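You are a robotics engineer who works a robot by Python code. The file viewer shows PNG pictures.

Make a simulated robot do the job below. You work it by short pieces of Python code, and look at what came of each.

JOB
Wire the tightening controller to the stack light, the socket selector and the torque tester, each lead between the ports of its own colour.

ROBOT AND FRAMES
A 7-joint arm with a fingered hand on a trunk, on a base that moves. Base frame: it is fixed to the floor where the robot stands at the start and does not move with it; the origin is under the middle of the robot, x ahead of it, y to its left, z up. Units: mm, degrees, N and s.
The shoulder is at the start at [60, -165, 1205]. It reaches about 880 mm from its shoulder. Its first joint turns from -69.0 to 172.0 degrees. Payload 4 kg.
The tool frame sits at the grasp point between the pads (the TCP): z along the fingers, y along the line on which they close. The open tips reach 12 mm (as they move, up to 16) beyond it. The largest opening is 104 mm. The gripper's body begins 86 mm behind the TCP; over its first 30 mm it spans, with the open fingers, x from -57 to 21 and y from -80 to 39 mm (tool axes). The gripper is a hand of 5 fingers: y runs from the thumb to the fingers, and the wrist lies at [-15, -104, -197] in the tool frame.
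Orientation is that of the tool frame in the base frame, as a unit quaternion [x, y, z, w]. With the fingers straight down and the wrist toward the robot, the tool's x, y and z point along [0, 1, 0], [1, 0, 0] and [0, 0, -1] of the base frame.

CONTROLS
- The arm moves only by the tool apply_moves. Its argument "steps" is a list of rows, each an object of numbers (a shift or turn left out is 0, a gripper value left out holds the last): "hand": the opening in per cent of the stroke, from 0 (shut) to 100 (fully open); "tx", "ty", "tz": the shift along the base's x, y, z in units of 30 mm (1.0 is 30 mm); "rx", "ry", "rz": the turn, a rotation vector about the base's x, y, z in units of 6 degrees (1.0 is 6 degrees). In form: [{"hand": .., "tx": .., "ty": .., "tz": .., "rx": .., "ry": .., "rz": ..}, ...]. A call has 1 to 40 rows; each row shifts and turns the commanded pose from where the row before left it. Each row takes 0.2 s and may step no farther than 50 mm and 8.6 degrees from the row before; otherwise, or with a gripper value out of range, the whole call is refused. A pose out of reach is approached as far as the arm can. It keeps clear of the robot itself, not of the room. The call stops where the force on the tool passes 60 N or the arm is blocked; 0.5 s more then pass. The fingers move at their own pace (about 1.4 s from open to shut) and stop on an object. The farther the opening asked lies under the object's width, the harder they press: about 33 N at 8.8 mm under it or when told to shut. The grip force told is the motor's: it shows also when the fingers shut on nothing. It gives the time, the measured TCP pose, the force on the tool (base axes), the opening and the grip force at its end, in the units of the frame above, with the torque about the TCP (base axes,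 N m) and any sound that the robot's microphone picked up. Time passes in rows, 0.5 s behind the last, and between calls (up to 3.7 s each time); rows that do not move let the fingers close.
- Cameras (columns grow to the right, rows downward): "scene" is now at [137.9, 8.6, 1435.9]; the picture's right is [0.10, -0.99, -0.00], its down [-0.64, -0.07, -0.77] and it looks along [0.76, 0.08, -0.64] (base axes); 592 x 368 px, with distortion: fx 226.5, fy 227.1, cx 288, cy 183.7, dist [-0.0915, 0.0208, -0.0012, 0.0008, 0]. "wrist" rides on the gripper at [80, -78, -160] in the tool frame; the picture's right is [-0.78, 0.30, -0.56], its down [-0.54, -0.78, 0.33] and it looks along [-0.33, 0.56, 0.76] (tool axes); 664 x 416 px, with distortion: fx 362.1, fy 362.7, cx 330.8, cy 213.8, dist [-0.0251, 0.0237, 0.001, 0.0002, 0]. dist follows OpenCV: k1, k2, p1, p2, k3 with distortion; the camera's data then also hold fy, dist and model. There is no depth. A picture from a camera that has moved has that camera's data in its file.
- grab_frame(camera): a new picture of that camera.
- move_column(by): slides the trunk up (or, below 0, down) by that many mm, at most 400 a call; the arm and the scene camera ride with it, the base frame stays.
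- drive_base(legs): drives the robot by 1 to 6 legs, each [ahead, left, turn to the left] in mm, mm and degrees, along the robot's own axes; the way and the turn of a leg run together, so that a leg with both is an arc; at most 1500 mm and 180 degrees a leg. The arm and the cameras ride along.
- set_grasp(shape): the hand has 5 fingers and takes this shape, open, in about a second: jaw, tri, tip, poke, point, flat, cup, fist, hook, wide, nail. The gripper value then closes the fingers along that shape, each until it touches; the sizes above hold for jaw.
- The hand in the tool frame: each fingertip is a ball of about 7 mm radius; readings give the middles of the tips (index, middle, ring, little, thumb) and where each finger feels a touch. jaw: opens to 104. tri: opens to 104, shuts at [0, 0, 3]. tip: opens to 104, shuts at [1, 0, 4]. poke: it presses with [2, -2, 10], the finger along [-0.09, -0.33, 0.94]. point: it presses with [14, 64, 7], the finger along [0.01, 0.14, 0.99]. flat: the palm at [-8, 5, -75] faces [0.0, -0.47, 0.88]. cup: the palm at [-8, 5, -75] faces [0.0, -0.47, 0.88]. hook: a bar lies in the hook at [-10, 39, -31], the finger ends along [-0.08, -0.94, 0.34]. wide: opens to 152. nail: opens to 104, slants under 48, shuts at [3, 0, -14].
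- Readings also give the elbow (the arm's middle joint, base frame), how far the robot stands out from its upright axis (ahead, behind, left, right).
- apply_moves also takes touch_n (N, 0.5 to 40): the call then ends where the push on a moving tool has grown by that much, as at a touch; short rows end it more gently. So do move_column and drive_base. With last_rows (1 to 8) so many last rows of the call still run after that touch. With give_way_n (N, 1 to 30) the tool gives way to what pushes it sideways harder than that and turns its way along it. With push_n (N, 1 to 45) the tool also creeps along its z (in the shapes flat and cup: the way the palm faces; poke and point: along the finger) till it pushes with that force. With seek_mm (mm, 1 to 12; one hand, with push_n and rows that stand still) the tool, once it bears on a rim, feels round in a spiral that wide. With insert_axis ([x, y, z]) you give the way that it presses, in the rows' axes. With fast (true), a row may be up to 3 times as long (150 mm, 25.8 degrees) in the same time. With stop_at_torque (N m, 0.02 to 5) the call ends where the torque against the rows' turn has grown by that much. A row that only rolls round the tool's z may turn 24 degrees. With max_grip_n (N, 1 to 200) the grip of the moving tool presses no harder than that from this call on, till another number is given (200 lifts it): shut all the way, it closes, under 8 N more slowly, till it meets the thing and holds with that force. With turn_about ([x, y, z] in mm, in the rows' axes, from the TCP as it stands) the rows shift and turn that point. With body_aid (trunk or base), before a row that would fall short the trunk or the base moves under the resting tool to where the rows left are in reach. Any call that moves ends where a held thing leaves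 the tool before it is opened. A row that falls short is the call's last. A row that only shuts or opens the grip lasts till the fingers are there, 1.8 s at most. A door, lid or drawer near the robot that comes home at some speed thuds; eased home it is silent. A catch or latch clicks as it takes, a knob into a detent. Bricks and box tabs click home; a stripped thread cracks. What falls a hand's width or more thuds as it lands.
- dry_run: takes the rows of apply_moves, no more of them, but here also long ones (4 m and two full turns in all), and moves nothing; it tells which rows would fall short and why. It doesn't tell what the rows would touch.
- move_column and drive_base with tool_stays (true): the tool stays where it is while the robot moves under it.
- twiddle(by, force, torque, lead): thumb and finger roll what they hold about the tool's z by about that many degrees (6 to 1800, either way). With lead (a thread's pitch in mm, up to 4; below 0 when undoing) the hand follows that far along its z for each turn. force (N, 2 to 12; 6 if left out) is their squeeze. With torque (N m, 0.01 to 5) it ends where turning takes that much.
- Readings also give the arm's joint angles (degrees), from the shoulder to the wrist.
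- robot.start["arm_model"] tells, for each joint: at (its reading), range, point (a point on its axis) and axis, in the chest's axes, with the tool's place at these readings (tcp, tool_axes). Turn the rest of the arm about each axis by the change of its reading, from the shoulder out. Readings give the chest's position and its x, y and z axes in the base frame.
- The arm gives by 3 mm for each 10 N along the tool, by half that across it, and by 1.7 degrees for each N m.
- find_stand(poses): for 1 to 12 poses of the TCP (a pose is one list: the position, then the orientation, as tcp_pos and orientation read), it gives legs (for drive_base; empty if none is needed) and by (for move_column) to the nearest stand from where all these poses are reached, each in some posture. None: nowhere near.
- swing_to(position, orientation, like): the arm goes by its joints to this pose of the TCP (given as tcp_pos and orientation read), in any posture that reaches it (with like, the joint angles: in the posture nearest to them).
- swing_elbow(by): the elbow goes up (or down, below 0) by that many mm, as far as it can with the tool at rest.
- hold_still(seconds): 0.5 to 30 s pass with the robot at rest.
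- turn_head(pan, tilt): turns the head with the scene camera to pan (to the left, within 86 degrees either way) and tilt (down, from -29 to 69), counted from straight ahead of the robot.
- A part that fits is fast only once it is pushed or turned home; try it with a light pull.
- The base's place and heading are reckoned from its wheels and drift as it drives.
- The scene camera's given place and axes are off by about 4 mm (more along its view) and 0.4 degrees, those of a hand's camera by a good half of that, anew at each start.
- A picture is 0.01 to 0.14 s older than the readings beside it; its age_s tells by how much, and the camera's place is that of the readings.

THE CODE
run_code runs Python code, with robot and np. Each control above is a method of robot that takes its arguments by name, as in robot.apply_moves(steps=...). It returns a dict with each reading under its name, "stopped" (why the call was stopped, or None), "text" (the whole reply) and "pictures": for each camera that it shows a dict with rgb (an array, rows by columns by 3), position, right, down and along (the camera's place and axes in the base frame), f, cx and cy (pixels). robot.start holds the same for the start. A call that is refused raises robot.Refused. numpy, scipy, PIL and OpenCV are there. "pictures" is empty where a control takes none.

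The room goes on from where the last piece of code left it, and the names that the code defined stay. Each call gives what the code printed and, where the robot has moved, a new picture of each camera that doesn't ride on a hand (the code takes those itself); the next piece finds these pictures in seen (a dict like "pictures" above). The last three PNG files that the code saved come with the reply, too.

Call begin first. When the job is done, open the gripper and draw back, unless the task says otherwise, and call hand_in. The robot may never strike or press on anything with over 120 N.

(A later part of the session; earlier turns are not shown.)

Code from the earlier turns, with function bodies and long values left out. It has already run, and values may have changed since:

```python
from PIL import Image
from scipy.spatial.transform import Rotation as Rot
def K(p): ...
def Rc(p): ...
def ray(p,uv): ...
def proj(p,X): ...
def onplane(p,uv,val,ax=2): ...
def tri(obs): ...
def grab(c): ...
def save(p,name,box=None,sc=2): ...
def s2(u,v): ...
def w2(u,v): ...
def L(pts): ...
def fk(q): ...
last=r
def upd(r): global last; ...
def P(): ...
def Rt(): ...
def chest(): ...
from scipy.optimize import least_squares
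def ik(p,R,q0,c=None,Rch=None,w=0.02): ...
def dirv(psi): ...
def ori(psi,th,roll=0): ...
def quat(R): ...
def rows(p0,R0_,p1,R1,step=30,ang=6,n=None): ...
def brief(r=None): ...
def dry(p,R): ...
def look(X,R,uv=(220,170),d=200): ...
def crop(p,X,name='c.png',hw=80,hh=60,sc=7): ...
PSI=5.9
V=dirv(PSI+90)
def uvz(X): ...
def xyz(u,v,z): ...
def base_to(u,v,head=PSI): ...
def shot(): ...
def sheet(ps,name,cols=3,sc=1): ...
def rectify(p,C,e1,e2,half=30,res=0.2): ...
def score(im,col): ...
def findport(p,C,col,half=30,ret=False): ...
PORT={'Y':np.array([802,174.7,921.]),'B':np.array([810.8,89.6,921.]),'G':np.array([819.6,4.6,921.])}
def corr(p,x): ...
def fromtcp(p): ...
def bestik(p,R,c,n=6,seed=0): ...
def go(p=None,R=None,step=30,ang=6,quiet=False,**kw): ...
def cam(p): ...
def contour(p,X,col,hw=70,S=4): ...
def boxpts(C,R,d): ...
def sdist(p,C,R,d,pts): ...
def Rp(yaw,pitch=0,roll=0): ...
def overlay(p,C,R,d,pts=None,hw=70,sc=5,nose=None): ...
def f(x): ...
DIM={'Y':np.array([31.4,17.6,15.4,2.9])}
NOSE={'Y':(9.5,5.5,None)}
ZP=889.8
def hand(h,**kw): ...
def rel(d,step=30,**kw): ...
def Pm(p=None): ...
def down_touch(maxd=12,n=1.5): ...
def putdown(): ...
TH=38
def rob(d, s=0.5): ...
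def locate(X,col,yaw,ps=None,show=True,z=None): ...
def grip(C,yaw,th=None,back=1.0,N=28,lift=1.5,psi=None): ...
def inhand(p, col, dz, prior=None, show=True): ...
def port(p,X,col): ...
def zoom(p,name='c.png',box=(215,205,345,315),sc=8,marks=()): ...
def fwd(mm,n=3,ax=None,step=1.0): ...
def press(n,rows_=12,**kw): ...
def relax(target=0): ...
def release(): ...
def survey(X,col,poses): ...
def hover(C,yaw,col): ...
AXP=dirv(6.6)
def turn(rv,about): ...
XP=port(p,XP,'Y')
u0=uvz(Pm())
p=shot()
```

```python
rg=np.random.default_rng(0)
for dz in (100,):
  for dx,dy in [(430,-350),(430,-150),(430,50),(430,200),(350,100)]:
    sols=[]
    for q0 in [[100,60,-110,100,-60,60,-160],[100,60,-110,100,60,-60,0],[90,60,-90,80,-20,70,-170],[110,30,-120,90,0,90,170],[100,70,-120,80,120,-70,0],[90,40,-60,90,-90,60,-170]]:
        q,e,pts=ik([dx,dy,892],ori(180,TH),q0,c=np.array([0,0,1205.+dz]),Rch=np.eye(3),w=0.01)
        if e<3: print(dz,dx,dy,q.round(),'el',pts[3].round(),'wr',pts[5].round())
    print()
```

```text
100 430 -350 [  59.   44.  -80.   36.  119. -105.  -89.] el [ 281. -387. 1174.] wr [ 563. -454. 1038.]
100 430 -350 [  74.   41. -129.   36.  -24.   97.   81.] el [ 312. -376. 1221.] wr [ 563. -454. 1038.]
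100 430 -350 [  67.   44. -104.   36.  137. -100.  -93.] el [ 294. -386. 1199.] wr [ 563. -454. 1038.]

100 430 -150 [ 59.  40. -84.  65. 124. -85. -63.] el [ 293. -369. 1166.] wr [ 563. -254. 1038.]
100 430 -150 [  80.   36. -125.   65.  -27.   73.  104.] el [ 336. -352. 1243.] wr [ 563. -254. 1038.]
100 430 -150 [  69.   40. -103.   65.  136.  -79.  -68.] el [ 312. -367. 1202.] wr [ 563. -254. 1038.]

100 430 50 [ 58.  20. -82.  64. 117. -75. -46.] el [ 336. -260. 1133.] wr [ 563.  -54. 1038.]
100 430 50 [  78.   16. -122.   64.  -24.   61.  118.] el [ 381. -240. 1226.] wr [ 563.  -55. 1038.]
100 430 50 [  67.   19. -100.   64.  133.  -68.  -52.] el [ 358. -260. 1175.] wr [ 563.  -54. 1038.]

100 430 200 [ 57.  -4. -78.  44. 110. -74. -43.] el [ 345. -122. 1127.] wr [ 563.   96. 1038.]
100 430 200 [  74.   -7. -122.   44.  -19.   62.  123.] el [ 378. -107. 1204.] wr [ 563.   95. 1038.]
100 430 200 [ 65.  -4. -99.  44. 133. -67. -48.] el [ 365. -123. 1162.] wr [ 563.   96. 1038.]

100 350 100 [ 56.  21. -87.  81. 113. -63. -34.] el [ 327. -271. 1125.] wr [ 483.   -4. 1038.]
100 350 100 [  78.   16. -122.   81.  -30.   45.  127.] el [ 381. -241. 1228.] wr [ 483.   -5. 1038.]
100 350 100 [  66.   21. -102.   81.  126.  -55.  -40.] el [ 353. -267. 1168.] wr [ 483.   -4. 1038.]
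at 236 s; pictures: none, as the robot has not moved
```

```python
def elbows(p,R,c,q0):
    out=[]
    for q3 in (-80,-95,-110,-125,-140):
        pl=Rp(PSI).T@(np.array(p)-c);Rl=Rp(PSI).T@R;qq=np.array(q0,float)
        def f(q):
            t,Rq,_=fk(q);return np.r_[t-pl,200*Rot.from_matrix(Rq@Rl.T).as_rotvec(),q[2]-q3]
        s=least_squares(f,qq);pts=fk(s.x)[2]@Rp(PSI).T+c
        print('   ',s.x.round(),round(np.linalg.norm(s.fun),1),uvz(pts[3]).round())
for bv,z in [(200,1205),(300,1205),(400,1205),(300,1120),(200,1120)]:
    print(bv,z);elbows(xyz(790,0,929),ori(2.5,TH),xyz(105,bv,z),[90,30,-110,80,45,-80,170])
```

```text
200 1205
    [ 69.  31. -80.  83.  23. -99. 154.] 0.0 [ 446. -122. 1100.]
    [ 79.  31. -95.  83.  33. -95. 162.] 0.0 [ 458. -124. 1144.]
    [  88.   29. -110.   83.   43.  -90.  169.] 0.0 [ 468. -115. 1189.]
    [  97.   25. -125.   83.   53.  -82.  176.] 0.0 [ 477.  -95. 1233.]
    [ 105.   18. -140.   83.   64.  -73.  181.] 0.0 [ 482.  -60. 1276.]
300 1205
    [ 69.  43. -80.  84.  24. -90. 150.] 0.0 [ 410.  -81. 1114.]
    [ 79.  43. -95.  84.  32. -86. 157.] 0.0 [ 420.  -82. 1152.]
    [  88.   41. -110.   84.   40.  -82.  163.] 0.0 [ 430.  -76. 1190.]
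    [  97.   38. -125.   84.   47.  -76.  169.] 0.0 [ 441.  -60. 1229.]
    [ 105.   32. -140.   84.   55.  -69.  175.] 0.0 [ 453.  -33. 1269.]
400 1205
    [ 69.  52. -80.  80.  27. -79. 144.] 0.0 [ 376.  -19. 1127.]
    [ 79.  52. -95.  80.  32. -75. 150.] 0.0 [ 384.  -20. 1159.]
    [  88.   51. -110.   80.   38.  -72.  155.] 0.0 [ 393.  -16. 1191.]
    [  97.   48. -125.   80.   44.  -67.  161.] 0.0 [ 404.   -5. 1223.]
    [ 105.   42. -140.   80.   51.  -61.  167.] 0.0 [ 418.   15. 1257.]
300 1120
    [ 78.  45. -80.  88.  31. -96. 146.] 0.0 [ 414.  -90. 1071.]
    [ 88.  45. -95.  88.  39. -92. 152.] 0.0 [ 418.  -91. 1111.]
    [  98.   43. -110.   88.   46.  -86.  158.] 0.0 [ 422.  -85. 1150.]
    [ 108.   40. -125.   88.   54.  -80.  163.] 0.0 [ 426.  -69. 1192.]
    [ 116.   33. -140.   88.   62.  -72.  168.] 0.0 [ 431.  -42. 1234.]
200 1120
    [  78.   33.  -80.   87.   30. -105.  151.] 0.0 [ 455. -131. 1062.]
    [  88.   33.  -95.   87.   40. -100.  159.] 0.0 [ 459. -133. 1109.]
    [  98.   31. -110.   87.   50.  -93.  165.] 0.0 [ 462. -124. 1156.]
    [ 108.   27. -125.   87.   60.  -85.  171.] 0.0 [ 463. -103. 1203.]
    [ 116.   20. -140.   87.   70.  -75.  175.] 0.0 [ 462.  -67. 1248.]
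at 236 s; pictures: none, as the robot has not moved
```

```python
GV=[]
for a,o in [((670,-190,950),(96,0)),((680,-160,940),(50,20)),((660,-100,940),(0,35)),((700,-170,925),(80,10))]:
    go(xyz(*a),ori(*o),quiet=True);GV.append(shot())
sheet([v['rgb'] for v in GV],'sheet.png',2,1)
for v in GV:
    for c in 'BG':
        u=proj(v,PORT[c])[0]
        if 30<u[0]<630 and 30<u[1]<390:
            try: port(v,PORT[c],c)
            except Exception as ex: print(c,ex)
def fitdims(vs,X,yaw,col,nose):
    cs=[cam(v) for v in vs];X=np.mean([onplane(v,contour(v,X,col).mean(0),ZP) for v in cs],0);ct=[contour(v,X,col) for v in cs]
    def f(x):
        o=[rob(sdist(v,x[:3]+x[8+3*i:11+3*i],Rp(x[3]),x[4:8],c))*0.4 for i,(v,c) in enumerate(zip(cs,ct))]
        return np.r_[np.concatenate(o),x[8:]/0.7,(x[2]-(x[6]/2+882.1))/0.5]
    s=least_squares(f,np.r_[X,yaw,32,20,15.5,2.9,np.zeros(3*len(cs))],x_scale=1.0);x=s.x;print(x[:8],uvz(x[:3]))
    sheet([overlay(v,x[:3]+x[8+3*i:11+3*i],Rp(x[3]),x[4:8],c,sc=5,hw=55,nose=nose) for i,(v,c) in enumerate(zip(cs,ct))],'fit.png',2)
    return x
xg=fitdims(GV,xyz(724,-130,890),-84,'G',(9,12,4.5))
```

```text
port [805.35 -83.96 925.2 ] size 32.2 32.2 hole off [-0.14  0.24]
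port [805.88 -84.46 925.2 ] size 32.4 32.4 hole off [-0.11  0.43]
port [805.48 -84.19 925.2 ] size 31.8 32.2 hole off [-0.    0.46]
port [806.73 -83.35 925.2 ] size 32.2 32.2 hole off [-0.25  0.35]
[731.75 -52.07 890.04 -85.08  31.71  17.44  15.97   3.22] [ 722.52 -127.01  890.04]
at 245 s; pictures: scene, sheet.png, fit.png
```

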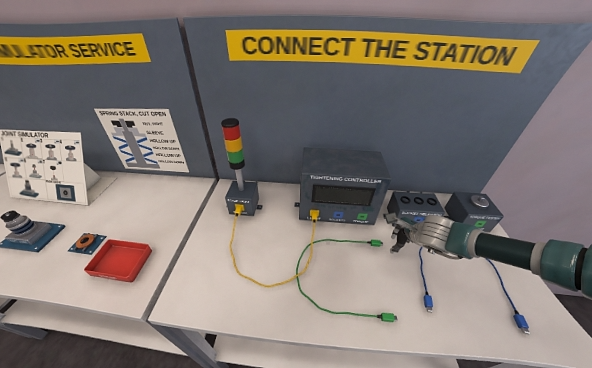

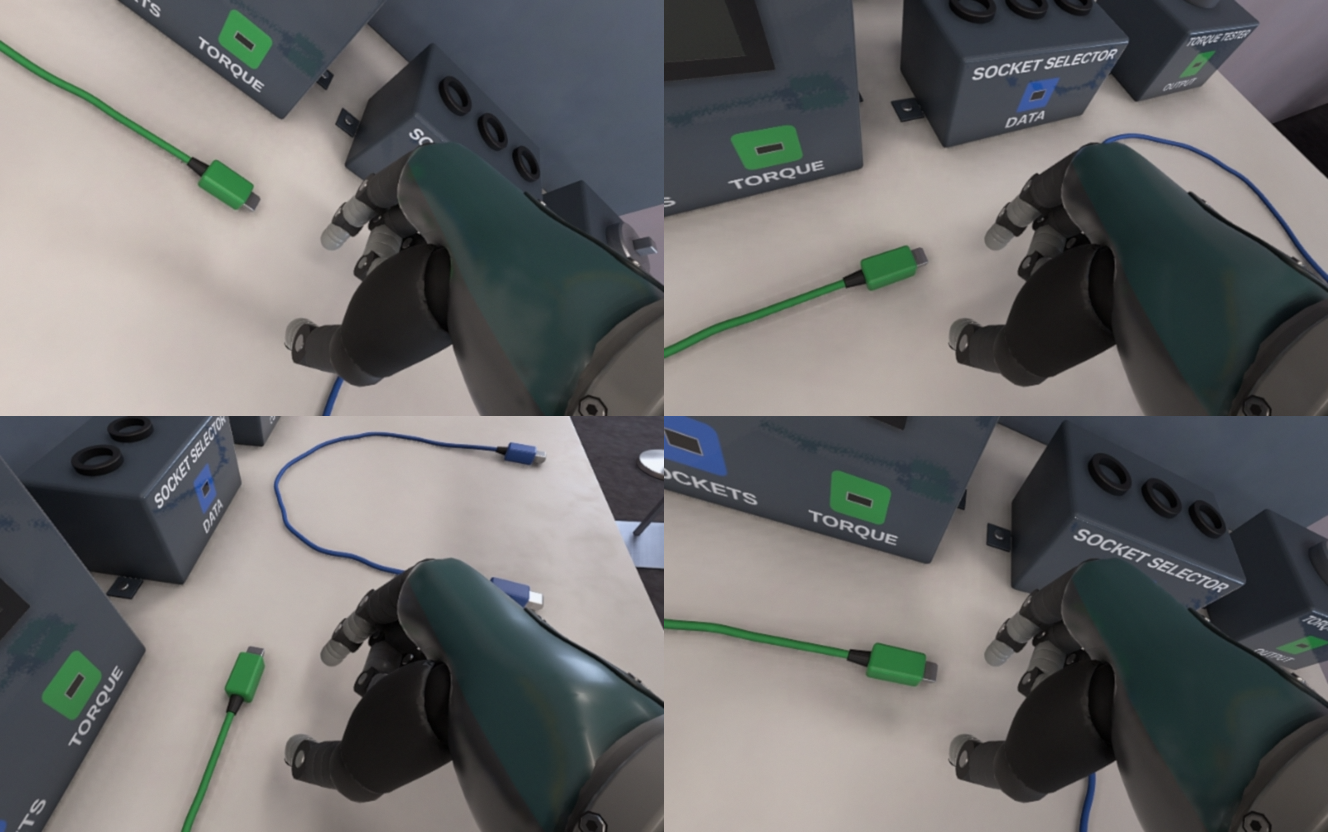

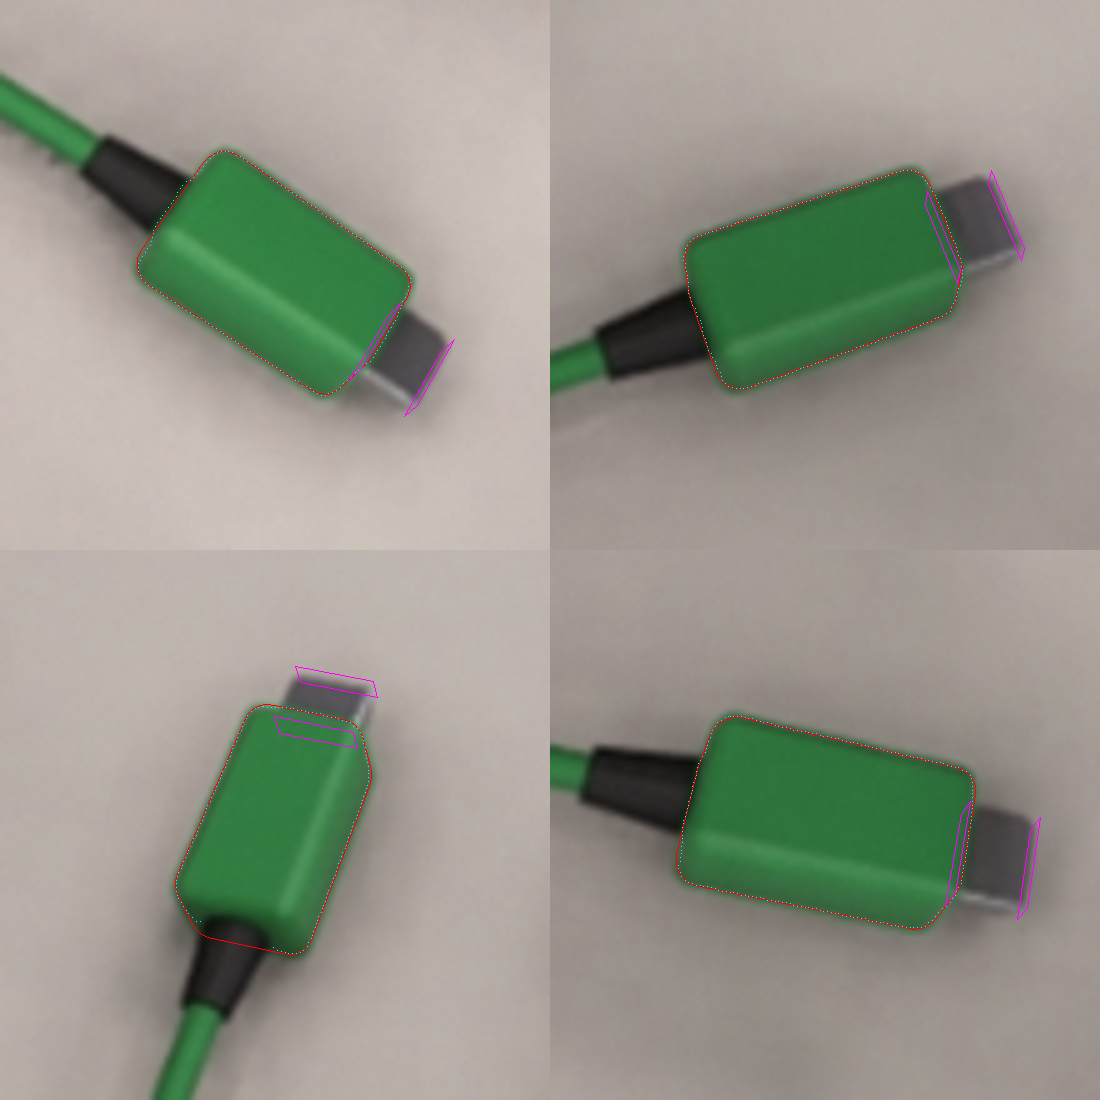

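```python
DIM['G']=np.array([31.7,17.5,15.8,3.1]);NOSE['G']=(8.5,12,4.5);G1p=xg[:3].copy();yg=xg[3]
PORT['G']=xyz(805.9,-84,925.2)
go(G1p+[0,0,35],ori(yg+180,0),step=15)
g0,g1=grip(G1p,yg,th=0,back=0,N=18,psi=yg+180)
rel([0,0,15],step=5)
go(xyz(595,-110,908),ori(110,0),step=12,ang=3)
putdown()
go(P()-40*V+[0,0,15],ori(96,0),quiet=True)
p=shot();save(p,'w.png',sc=1.5)
G1p,yg=locate(xyz(595,-110,890),'G',-80,ps=[p])
```

```text
tcp [730.8, -53.4, 925.7] psi 95.0 th 0.0 roll -0.0 F [0.2, 0.7, 0.2] w 41.3 g 0.0 q [95.3, 50.5, -126.2, 93.2, -131.2, 36.9, -106.9] el [427.9, -258.4, 1298.9] stop None
tcp [731.5, -51.1, 893.1] psi 94.9 th 0.0 roll -0.0 F [-0.1, 0.0, -0.4] w 41.3 g 0.1 q [90.3, 49.4, -124.0, 90.3, -134.5, 35.7, -105.2] el [431.4, -257.0, 1270.2] stop stopped in row 9: the force on the tool changed by as much as was asked; the commanded pose now lies on the row's line, as far along as the tool got
   > stopped in row 9: the force on the tool changed by as much as was asked; the commanded pose now lies on the row's line, as far along as the tool got
tcp [734.0, -52.1, 893.1] psi 94.9 th 0.0 roll -0.0 F [-0.3, 0.11, -0.1] w 11.2 g 18.3 q [90.4, 49.4, -124.0, 90.4, -134.3, 35.8, -105.4] el [431.4, -257.0, 1270.2] stop None
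   > touch: [[1.1, 7.2, 4.9], -, -, -, [-0.7, -11.2, 2.2]]
[[0.8, 10.3, 3.6], [-7.5, -3.3, -57.2], [-25.1, -6.2, -63.3], [-36.7, -6.2, -69.3], [0.0, -17.2, 3.6]]
tcp [601.3, -46.4, 907.8] psi 110.1 th -0.1 roll -0.1 F [0.5, 0.6, 0.3] w 11.4 g 18.4 q [85.0, 67.2, -119.0, 115.9, -147.7, 38.4, -112.9] el [351.1, -323.6, 1266.2] stop None
   > touch: [[1.7, 8.0, 4.2], -, -, -, [-0.3, -11.1, 2.9]]
tcp [603.0, -48.3, 893.0] psi 110.1 th -0.2 roll 0.0 F [0.2, 0.1, 0.1] w 11.6 g 18.3 q [82.6, 66.1, -118.6, 114.1, -150.1, 37.3, -111.2] el [355.7, -316.6, 1260.3] stop stopped in row 9: the force on the tool changed by as much as was asked; the commanded pose now lies on the row's line, as far along as the tool got
   > touch: [[0.8, 6.6, 4.4], -, -, -, [0.4, -11.3, 2.7]]
   > stopped in row 9: the force on the tool changed by as much as was asked; the commanded pose now lies on the row's line, as far along as the tool got
plug [600.99 -51.65 889.8 ] [ 592.5  -113.16  889.8 ] yaw -119.5 med res 0.09
at 264 s; pictures: scene, c.png, w.png, fit.png
```

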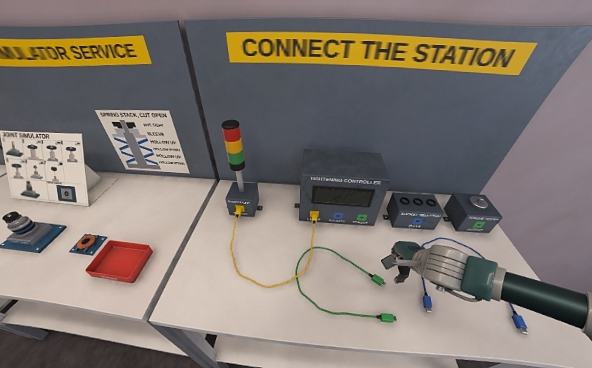

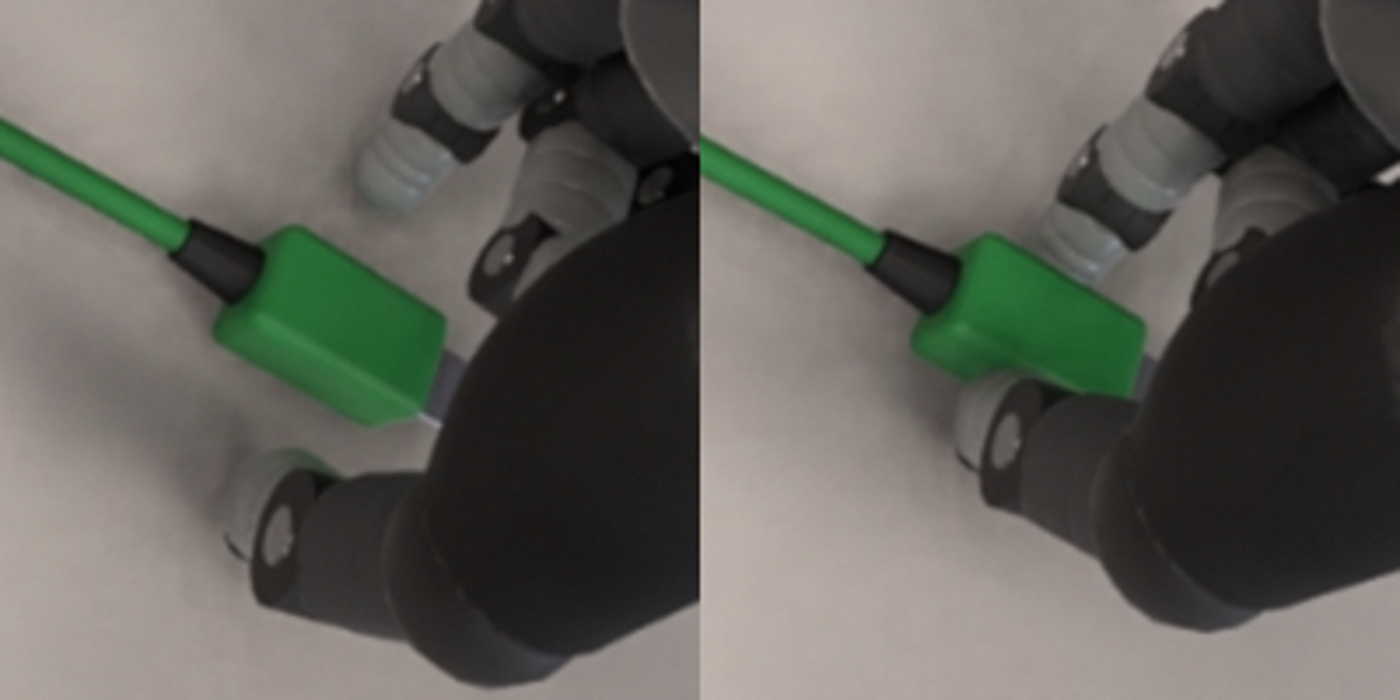

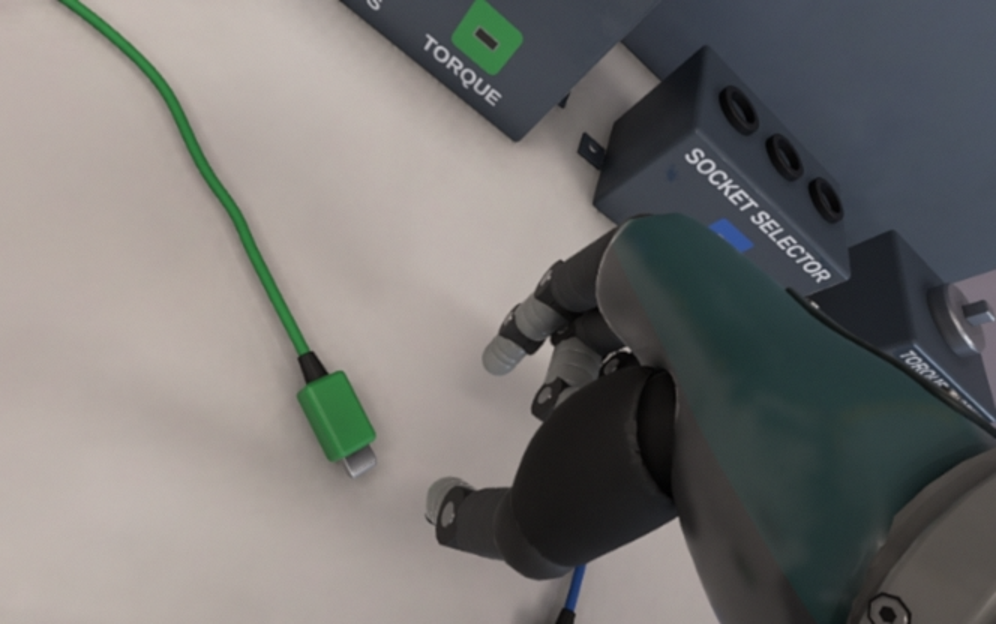

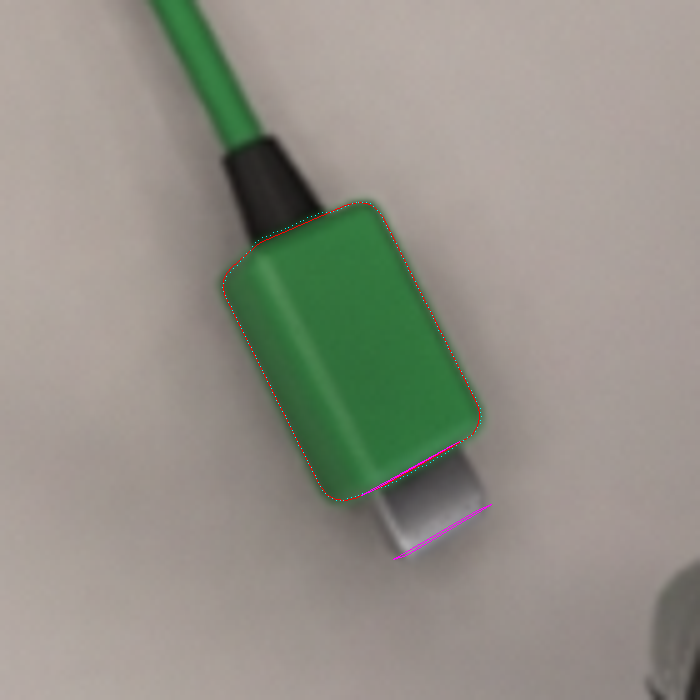

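```python
go(G1p+[0,0,35],ori(yg+180,0),step=15)
g0,g1=grip(G1p,yg,th=0,back=0,N=18,psi=yg+180)
rel([0,0,45],step=6)
go(xyz(585,-40,940),ori(135,0),step=12,ang=4)
go(xyz(595,-50,905),ori(135,0),step=8,ang=4,quiet=True)
putdown()
go(P()-40*V+[0,0,15],ori(96,0),quiet=True)
p=shot();save(p,'w.png',sc=1.5)
G1p,yg=locate(xyz(595,-50,890),'G',-80,ps=[p])
```

```text
tcp [597.8, -51.9, 925.1] psi 60.4 th 0.1 roll 0.2 F [0.2, -1.3, -0.5] w 41.4 g 0.0 q [79.0, 57.0, -110.5, 118.8, -147.5, 79.7, -66.0] el [399.3, -287.6, 1253.9] stop None
tcp [602.0, -51.3, 892.7] psi 60.5 th -0.3 roll -0.1 F [-0.1, 0.3, -0.4] w 41.6 g 0.1 q [75.4, 54.5, -111.5, 114.7, -150.6, 77.5, -64.2] el [404.5, -276.3, 1237.6] stop stopped in row 10: the force on the tool changed by as much as was asked; the commanded pose now lies on the row's line, as far along as the tool got
   > stopped in row 10: the force on the tool changed by as much as was asked; the commanded pose now lies on the row's line, as far along as the tool got
tcp [602.1, -51.3, 893.5] psi 60.5 th -0.3 roll -0.1 F [0.06, 0.29, 0.34] w 10.9 g 17.9 q [75.4, 54.4, -111.5, 114.7, -150.6, 77.7, -64.2] el [406.3, -278.6, 1236.9] stop None
   > touch: [[1.1, 6.3, 4.3], -, -, -, [-0.4, -12.3, 3.1]]
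[[2.0, 9.9, 3.7], [-8.9, -3.7, -57.4], [-24.6, -7.1, -63.5], [-35.0, -7.2, -69.9], [0.4, -16.9, 2.8]]
tcp [587.2, 21.1, 939.8] psi 135.2 th 0.3 roll 0.1 F [0.1, -0.1, 0.0] w 10.9 g 17.7 q [94.1, 60.7, -125.4, 115.8, -128.4, 27.7, -141.5] el [383.3, -304.1, 1297.3] stop None
   > touch: [[0.9, 5.2, 4.4], -, -, -, [-0.4, -12.4, 2.7]]
tcp [597.4, 11.1, 893.5] psi 135.0 th -0.4 roll -0.0 F [-0.2, 0.1, 0.0] w 10.9 g 18.3 q [84.6, 58.1, -123.0, 108.2, -136.1, 22.9, -138.6] el [393.3, -292.1, 1276.9] stop stopped in row 9: the force on the tool changed by as much as was asked; the commanded pose now lies on the row's line, as far along as the tool got
   > touch: [[0.7, 5.9, 4.6], -, -, -, [0.5, -11.6, 3.6]]
   > stopped in row 9: the force on the tool changed by as much as was asked; the commanded pose now lies on the row's line, as far along as the tool got
plug [597.18  -7.11 889.8 ] [593.28 -68.46 889.8 ] yaw -122.4 med res 0.13
at 288 s; pictures: scene, c.png, w.png, fit.png
```

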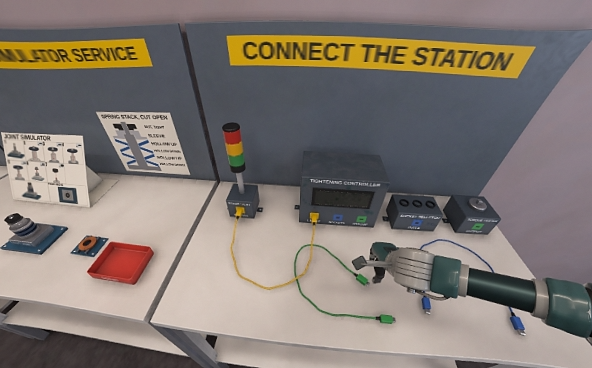

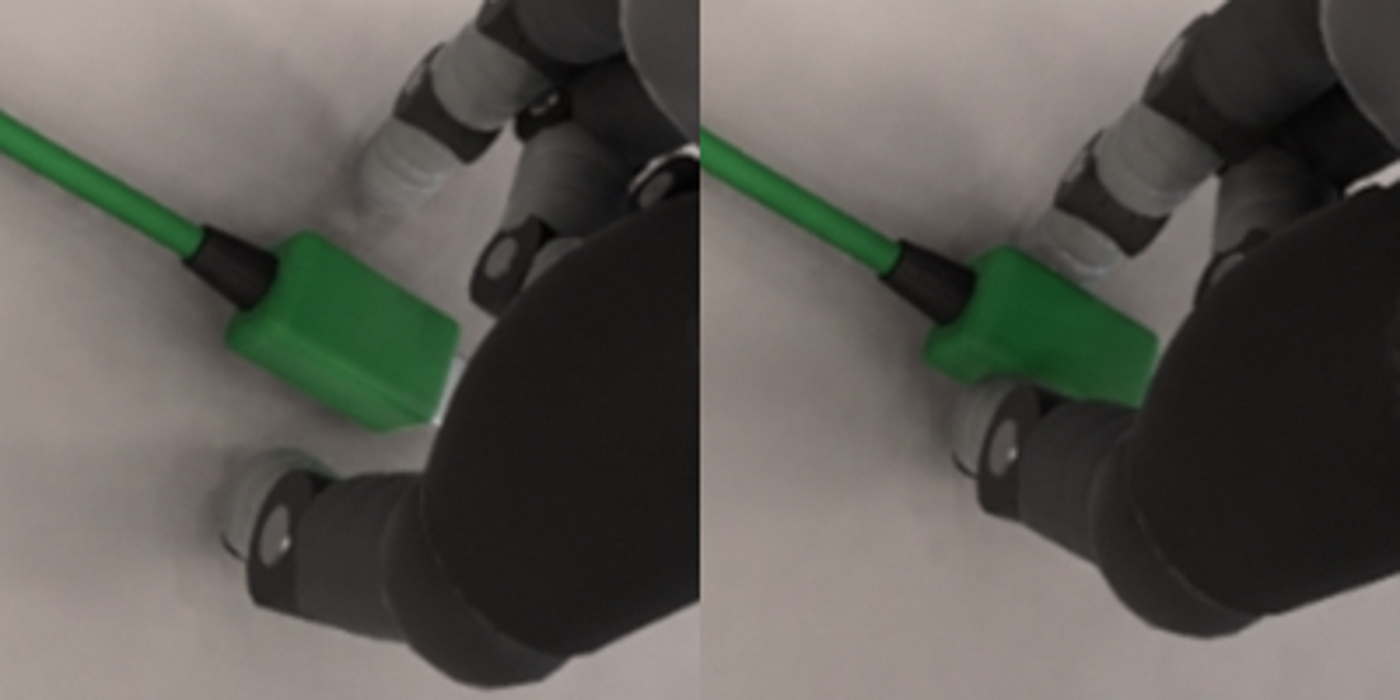

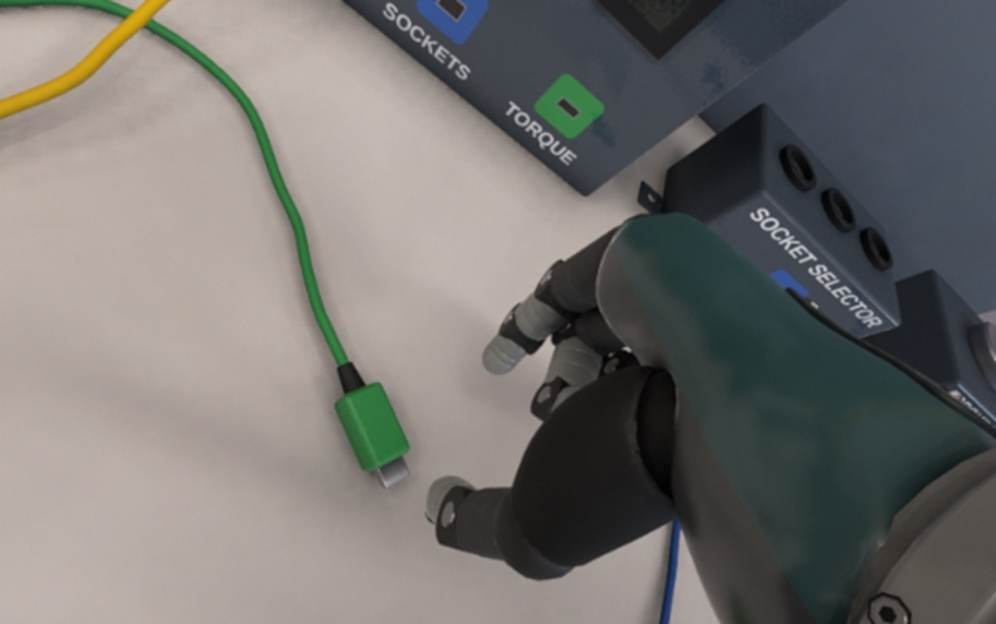

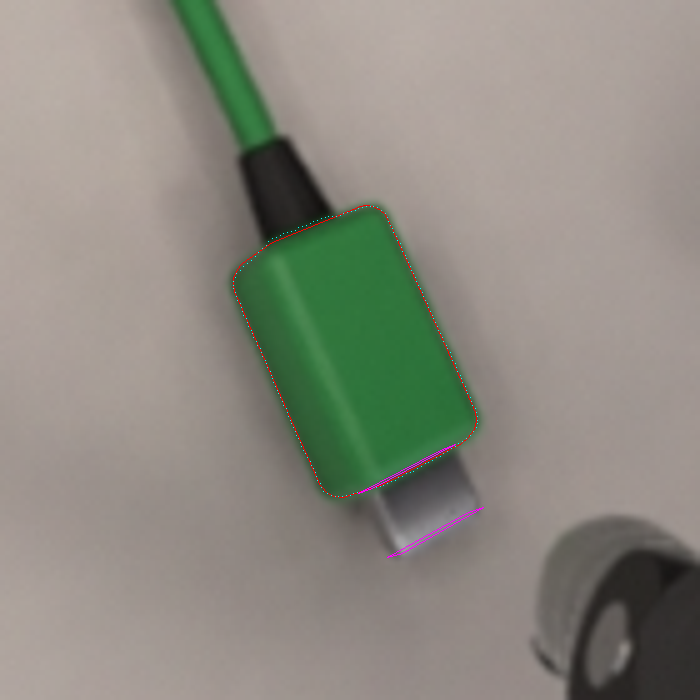

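```python
go(xyz(500,-160,950),ori(96,0),quiet=True)
p=shot();G2p,yg2=locate(xyz(483,-120,890),'G',-84,ps=[p])
go(G2p+[0,0,35],ori(yg2+180,0),step=15)
G2p,yg2=locate(G2p,'G',yg2)
g0,g1=grip(G2p,yg2,th=0,back=0,N=18,psi=yg2+180)
rel([0,0,12],step=5)
go(xyz(455,-220,906),ori(96,0),step=12,ang=3,quiet=True)
go(xyz(452,-320,906),ori(100,0),step=12,ang=3)
S=grab('scene');save(S,'s.png',(260,190,560,368),4)
```

```text
plug [492.57 -71.85 889.8 ] [ 482.58 -122.1   889.8 ] yaw -85.1 med res 0.17
tcp [492.5, -73.4, 925.6] psi 94.9 th 0.0 roll 0.3 F [0.7, 0.3, -0.1] w 42.4 g 0.1 q [53.6, 80.8, -93.4, 136.0, -163.9, 57.2, -97.2] el [268.2, -361.2, 1253.3] stop None
plug [491.76 -71.04 889.8 ] [ 481.85 -121.21  889.8 ] yaw -85.0 med res 0.12
tcp [493.0, -69.3, 892.8] psi 94.8 th 0.4 roll -0.3 F [-0.2, -0.3, 1.3] w 41.7 g 0.2 q [-17.9, 56.0, -14.2, 131.9, -163.8, 62.8, -130.4] el [163.1, -319.7, 1107.5] stop stopped in row 11: the force on the tool changed by as much as was asked; the commanded pose now lies on the row's line, as far along as the tool got
   > touch: [[3.3, 30.0, 11.4], -, -, -, -]
   > stopped in row 11: the force on the tool changed by as much as was asked; the commanded pose now lies on the row's line, as far along as the tool got
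tcp [492.7, -69.2, 894.0] psi 94.8 th 0.4 roll -0.3 F [0.34, 0.55, 0.2] w 8.9 g 18.0 q [-17.8, 56.1, -14.2, 132.2, -163.5, 63.2, -130.3] el [162.3, -316.0, 1107.9] stop None
   > touch: [[1.0, 5.7, 3.9], -, -, -, [0.0, -12.5, 2.6]]
[[1.5, 10.4, 3.8], [-9.1, -3.8, -55.9], [-24.8, -6.1, -63.7], [-36.6, -5.9, -69.9], [0.2, -16.5, 2.5]]
tcp [480.8, -271.7, 905.6] psi 100.0 th 0.3 roll 0.1 F [0.0, 0.7, -0.6] w 8.9 g 17.7 q [-64.9, 63.9, 38.1, 115.1, -118.7, 32.7, -171.6] el [89.0, -360.7, 1223.1] stop None
   > touch: [[1.0, 5.9, 4.1], -, -, -, [-0.1, -11.8, 3.3]]
at 307 s; pictures: scene, fit.png, c.png, s.png
```

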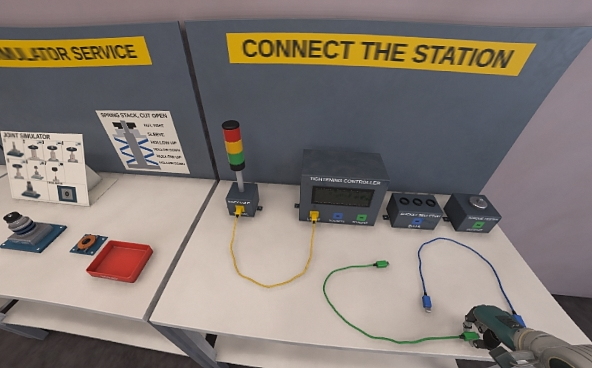

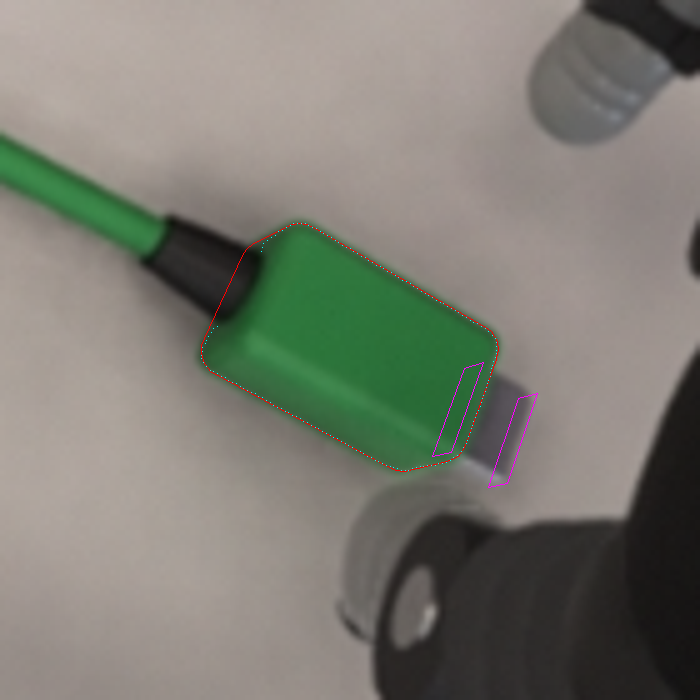

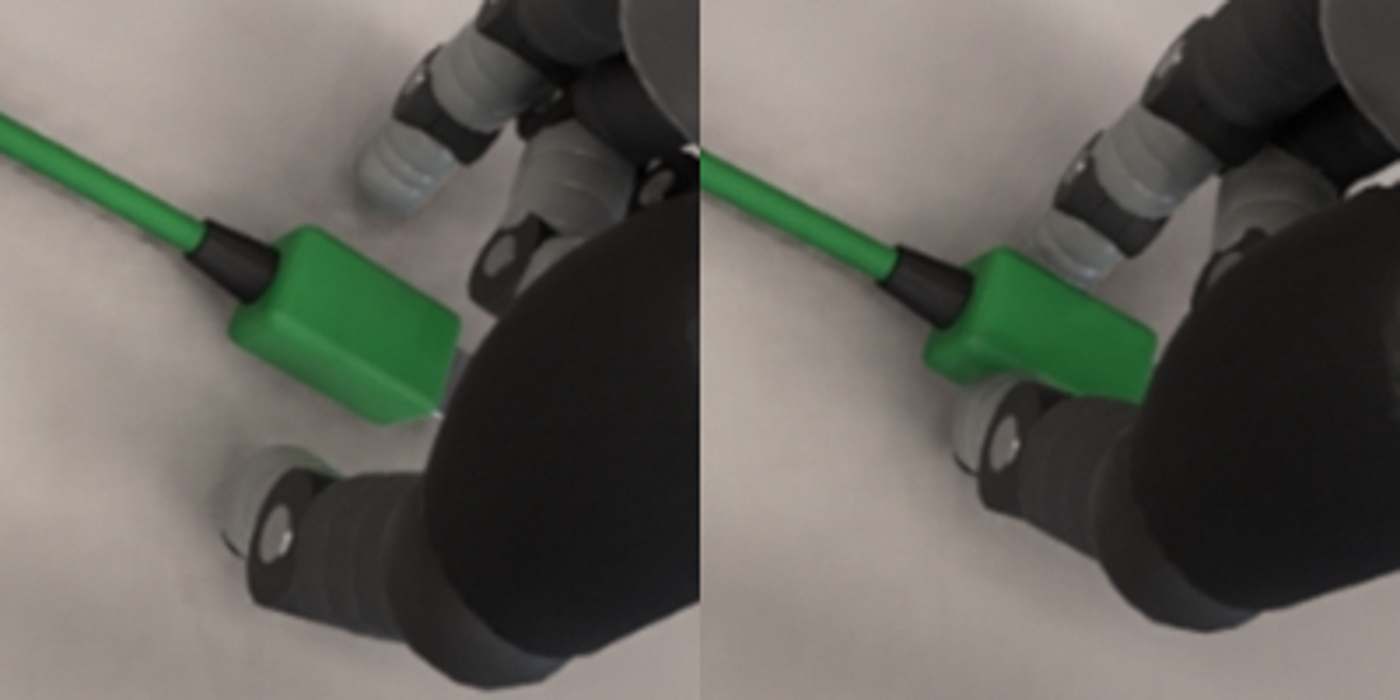

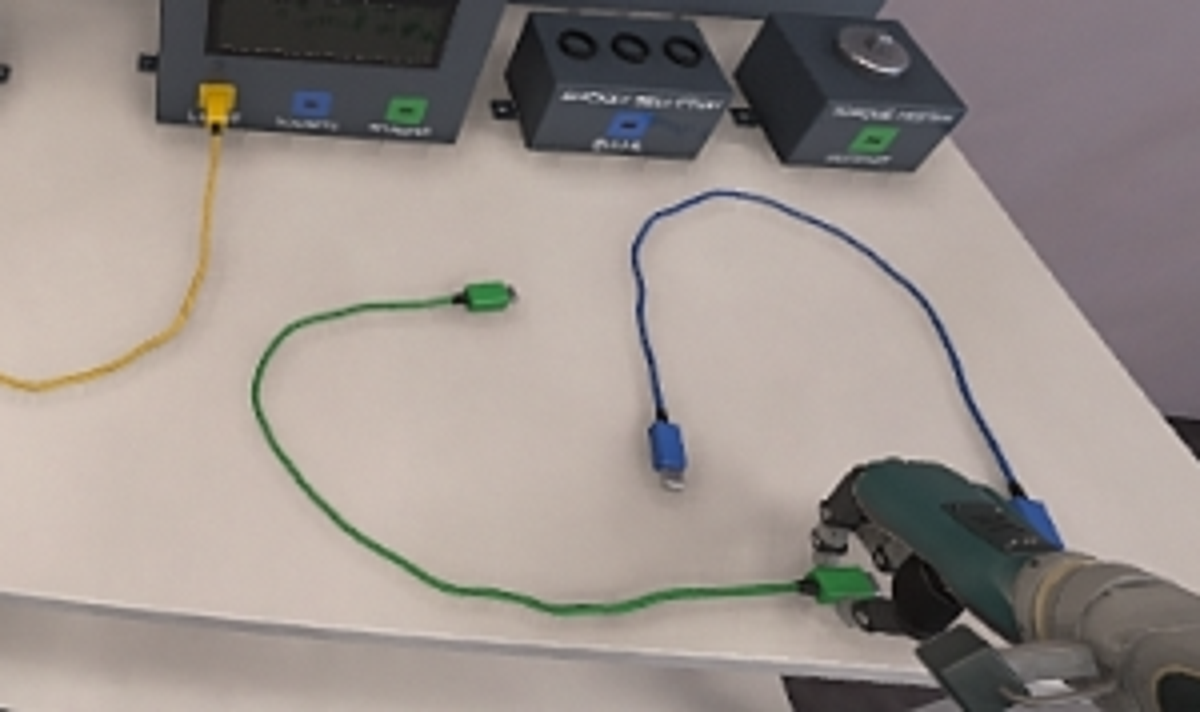

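```python
putdown()
S=grab('scene');X=onplane(S,(260+490/4,190+297/4),ZP);print(uvz(X))
rel([0,0,120]);brief()
T=xyz(560,-200,1060);R=ori(30,25)
q,e,pts=ik(T,R,[100,55,-115,120,-135,85,-25]);print(q,e)
r=upd(robot.swing_to(position=[float(a) for a in T],orientation=quat(R),like=[float(a) for a in q]));brief()
```

```text
tcp [482.0, -272.3, 893.1] psi 100.0 th 0.3 roll 0.1 F [0.7, 0.2, 0.2] w 8.9 g 18.1 q [-62.9, 64.3, 34.9, 113.7, -120.0, 31.5, -171.1] el [92.9, -359.0, 1220.9] stop stopped in row 8: the force on the tool changed by as much as was asked; the commanded pose now lies on the row's line, as far along as the tool got
   > touch: [[0.5, 6.2, 4.2], -, -, -, [1.1, -12.9, 2.7]]
   > stopped in row 8: the force on the tool changed by as much as was asked; the commanded pose now lies on the row's line, as far along as the tool got
[ 645.13 -135.9   889.8 ]
tcp [482.9, -271.0, 929.8] psi 100.0 th -0.1 roll 0.2 F [-0.7, 0.6, 0.1] w 42.4 g 0.1 q [-66.7, 63.4, 43.4, 117.5, -117.1, 36.5, -171.7] el [83.9, -359.9, 1230.6] stop None
   > out of reach, approached as far as the arm can: row 1 (row 1: joint 1, 7 at its end (1 is at the shoulder); short by 32.0 mm and 0.0 degrees)
[ 102.08   81.21 -117.56  136.05 -144.11   83.34  -41.98] 0.006677581394501871
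tcp [579.3, -141.9, 1060.8] psi 30.0 th 24.7 roll 0.4 F [0.1, -0.2, 0.2] w 42.3 g 0.1 q [86.2, 82.4, -102.2, 135.9, -145.6, 83.7, -43.5] el [271.3, -359.5, 1298.3] stop None
at 320 s; pictures: scene
```

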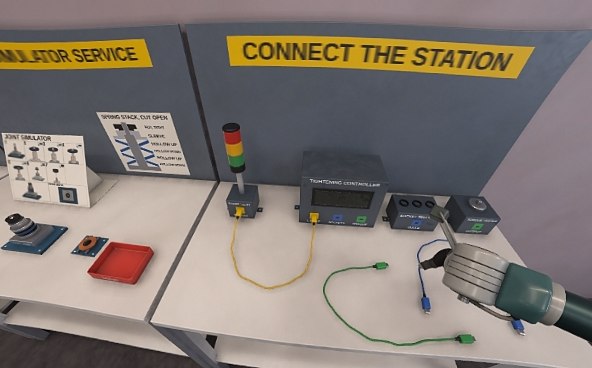

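```python
def rel(d,step=30,**kw): 
    d=np.array(d,float);n=int(max(1,np.ceil(np.linalg.norm(d)/step)))
    r=upd(robot.apply_moves(steps=[dict(tx=d[0]/n/30,ty=d[1]/n/30,tz=d[2]/n/30)]*n,**kw))
    if 'out of reach' in r['text']: brief();raise RuntimeError('fell short')
    return r
go(xyz(610,-130,960),ori(0,35))
p=shot();G1p,yg=locate(X,'G',-72,ps=[p])
for bv,z in [(107,1300),(200,1300),(200,1340)]:
    q,e,pts=ik(G1p+[0,0,3],ori(yg,TH),[75,30,-115,80,-100,100,50],c=xyz(105,bv,z),Rch=Rp(PSI),w=0.005);print(bv,z,q.round(),round(e,1),uvz(pts[3]).round(),uvz(pts[5]).round())
print(dry(G1p-27*dirv(yg)+[0,0,55],ori(yg,TH)));print(dry(G1p+[0,0,3],ori(yg,TH)),last['chest position'])
```

```text
tcp [619.0, -66.2, 959.8] psi -0.1 th 35.3 roll -0.3 F [0.0, 0.8, -0.8] w 42.3 g 0.0 q [75.0, 48.2, -107.9, 117.4, -148.1, 106.1, 5.2] el [430.1, -249.7, 1231.3] stop None
plug [655.66 -69.47 889.8 ] [ 645.05 -136.5   889.8 ] yaw -72.4 med res 0.22
107 1300 [  74.   15. -114.   48.  -96.  109.   38.] 0.0 [ 482. -126. 1201.] [ 720.   15. 1039.]
200 1300 [  75.   24. -116.   50.  -99.  104.   31.] 0.0 [ 469.  -86. 1210.] [ 720.   15. 1039.]
200 1340 [  70.   19. -116.   40. -100.  101.   28.] 0.0 [ 467.  -61. 1221.] [ 720.   15. 1039.]
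every row is in reach
fingertips at the last pose, as now bent (base frame): [[621.0, -55.0, 941.0], [640.0, -9.0, 976.0], [638.0, 9.0, 972.0], [635.0, 22.0, 970.0], [676.0, -37.0, 942.0]]
every row is in reach
fingertips at the last pose, as now bent (base frame): [[629.0, -80.0, 889.0], [648.0, -34.0, 924.0], [646.0, -16.0, 920.0], [643.0, -3.0, 918.0], [684.0, -62.0, 890.0]] [95.7, 118.0, 1300.1]
at 322 s; pictures: scene, fit.png
```

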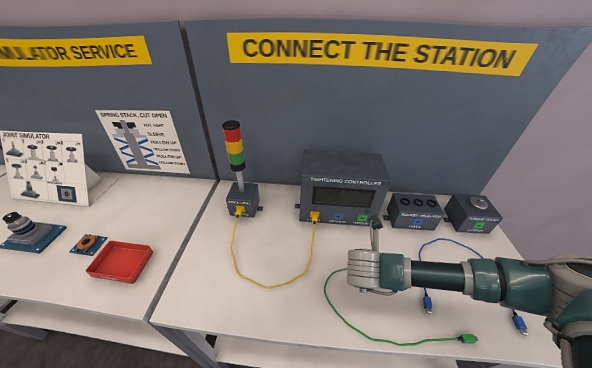

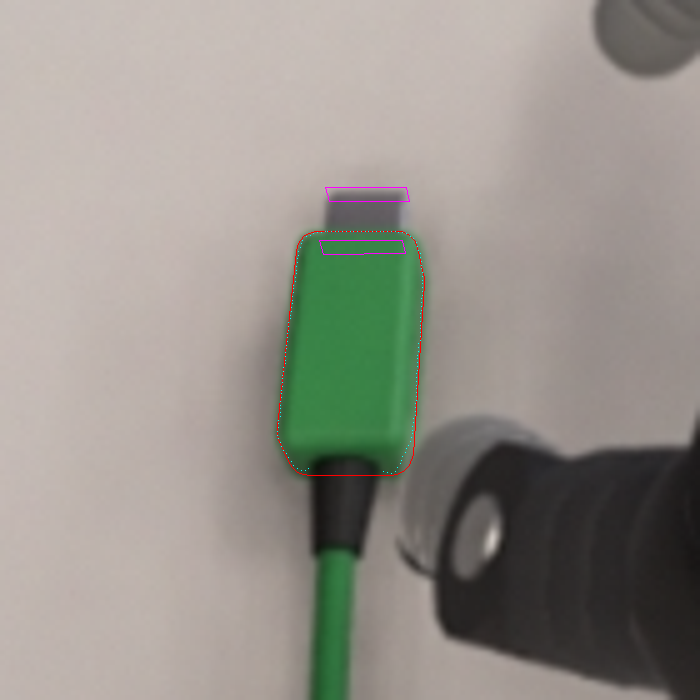

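```python
base_to(105,200)
G1p,yg=hover(G1p,yg,'G')
```

```text
base [84.0, 209.7, 6.5] [105.11 199.95   0.  ] None
tcp [646.5, -41.4, 915.8] psi -72.3 th 38.2 roll 0.2 F [-0.8, -0.6, 0.2] w 42.3 g 0.0 q [80.6, 25.6, -119.2, 60.8, -93.7, 106.4, 39.0] el [487.9, -44.8, 1236.8] stop None
plug [657.1  -67.14 889.8 ] [ 646.72 -134.33  889.8 ] yaw -73.1 med res 0.29
at 328 s; pictures: scene, w.png, fit.png
```

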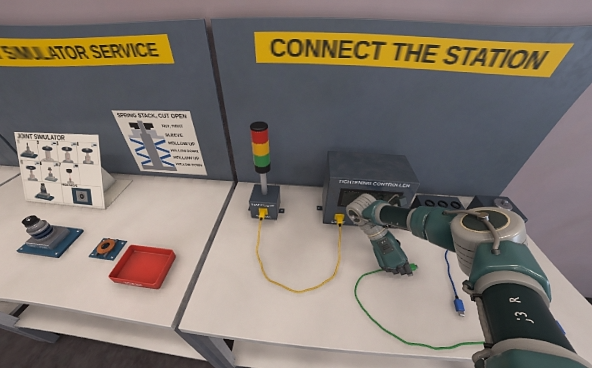

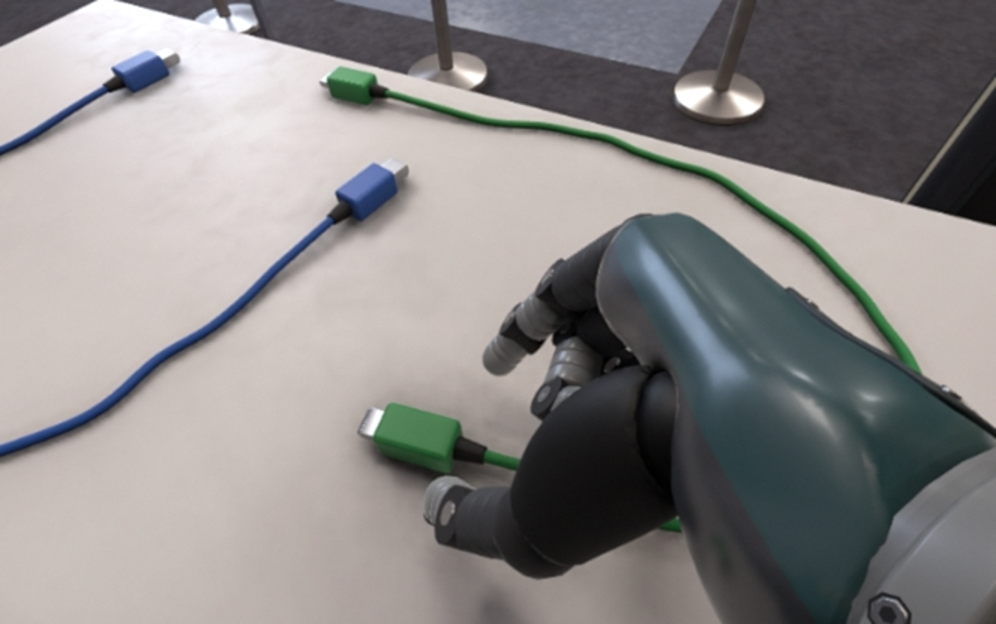

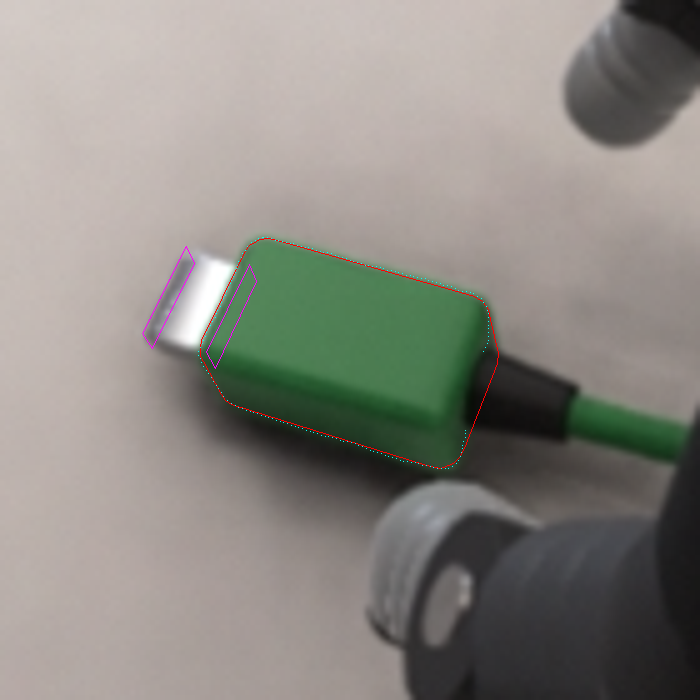

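```python
G0,G1=grip(G1p,yg,back=2,N=32)
DZ=ZP-(Pm(G1)[2]+Pm(G0)[2])/2;print(DZ)
rel([0,0,34],step=5)
AXP=dirv(6.4)
go(xyz(700,-110,929),ori(-35,TH),step=10,ang=4,quiet=True)
go(xyz(755,-84,929),ori(3,TH),step=10,ang=4)
inhand(G1,'G',DZ)
p=shot();C,e,N,im=inhand(p,'G',DZ);XP=port(p,PORT['G'],'G');Image.fromarray(im).save('fit.png');save(p,'w.png',sc=1.5)
```

```text
tcp [656.8, -61.9, 893.1] psi -72.7 th 38.2 roll 0.1 F [1.1, 0.3, 0.6] w 42.2 g 0.1 q [77.5, 24.3, -119.8, 53.2, -95.0, 103.5, 34.3] el [486.7, -37.3, 1219.1] stop stopped in row 8: the force on the tool changed by as much as was asked; the commanded pose now lies on the row's line, as far along as the tool got
   > touch: [-, -, -, -, [-4.9, -31.4, 12.6]]
   > stopped in row 8: the force on the tool changed by as much as was asked; the commanded pose now lies on the row's line, as far along as the tool got
tcp [656.1, -62.5, 892.5] psi -72.7 th 38.2 roll 0.1 F [0.04, 0.27, 0.03] w 10.7 g 32.4 q [77.6, 24.6, -119.8, 53.7, -95.0, 103.6, 34.5] el [484.1, -40.5, 1219.1] stop None
   > touch: [[0.1, 12.0, 4.4], -, -, -, [0.4, -5.7, 3.0]]
[[0.5, 14.7, 3.8], [-7.6, -3.2, -56.9], [-25.2, -5.6, -64.0], [-36.1, -6.9, -68.9], [-0.2, -11.5, 1.8]]
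-2.562092058549979
tcp [759.9, -4.5, 928.4] psi 3.4 th 38.0 roll 0.3 F [0.3, -0.7, 0.0] w 10.8 g 31.7 q [89.6, 36.7, -128.7, 87.7, -139.5, 75.8, 1.6] el [463.6, -104.8, 1280.2] stop None
   > touch: [[0.0, 11.8, 3.3], -, -, -, [0.5, -6.0, 3.5]]
plug [ 645.53 -135.52  889.75] yaw,pitch,roll [-68.45   0.99   1.58] grow 0.12 in tool [1.9  2.12 4.77] nose [ 652.09 -158.96  890.17]
plug [761.46 -85.73 925.32] yaw,pitch,roll [5.01 0.03 1.1 ] grow -0.18 in tool [2.82 2.2  5.49] nose [785.81 -86.11 925.34]
port [805.68 -83.49 925.2 ] size 31.8 32.4 hole off [0.3  0.79]
at 342 s; pictures: scene, c.png, fit.png, w.png
```

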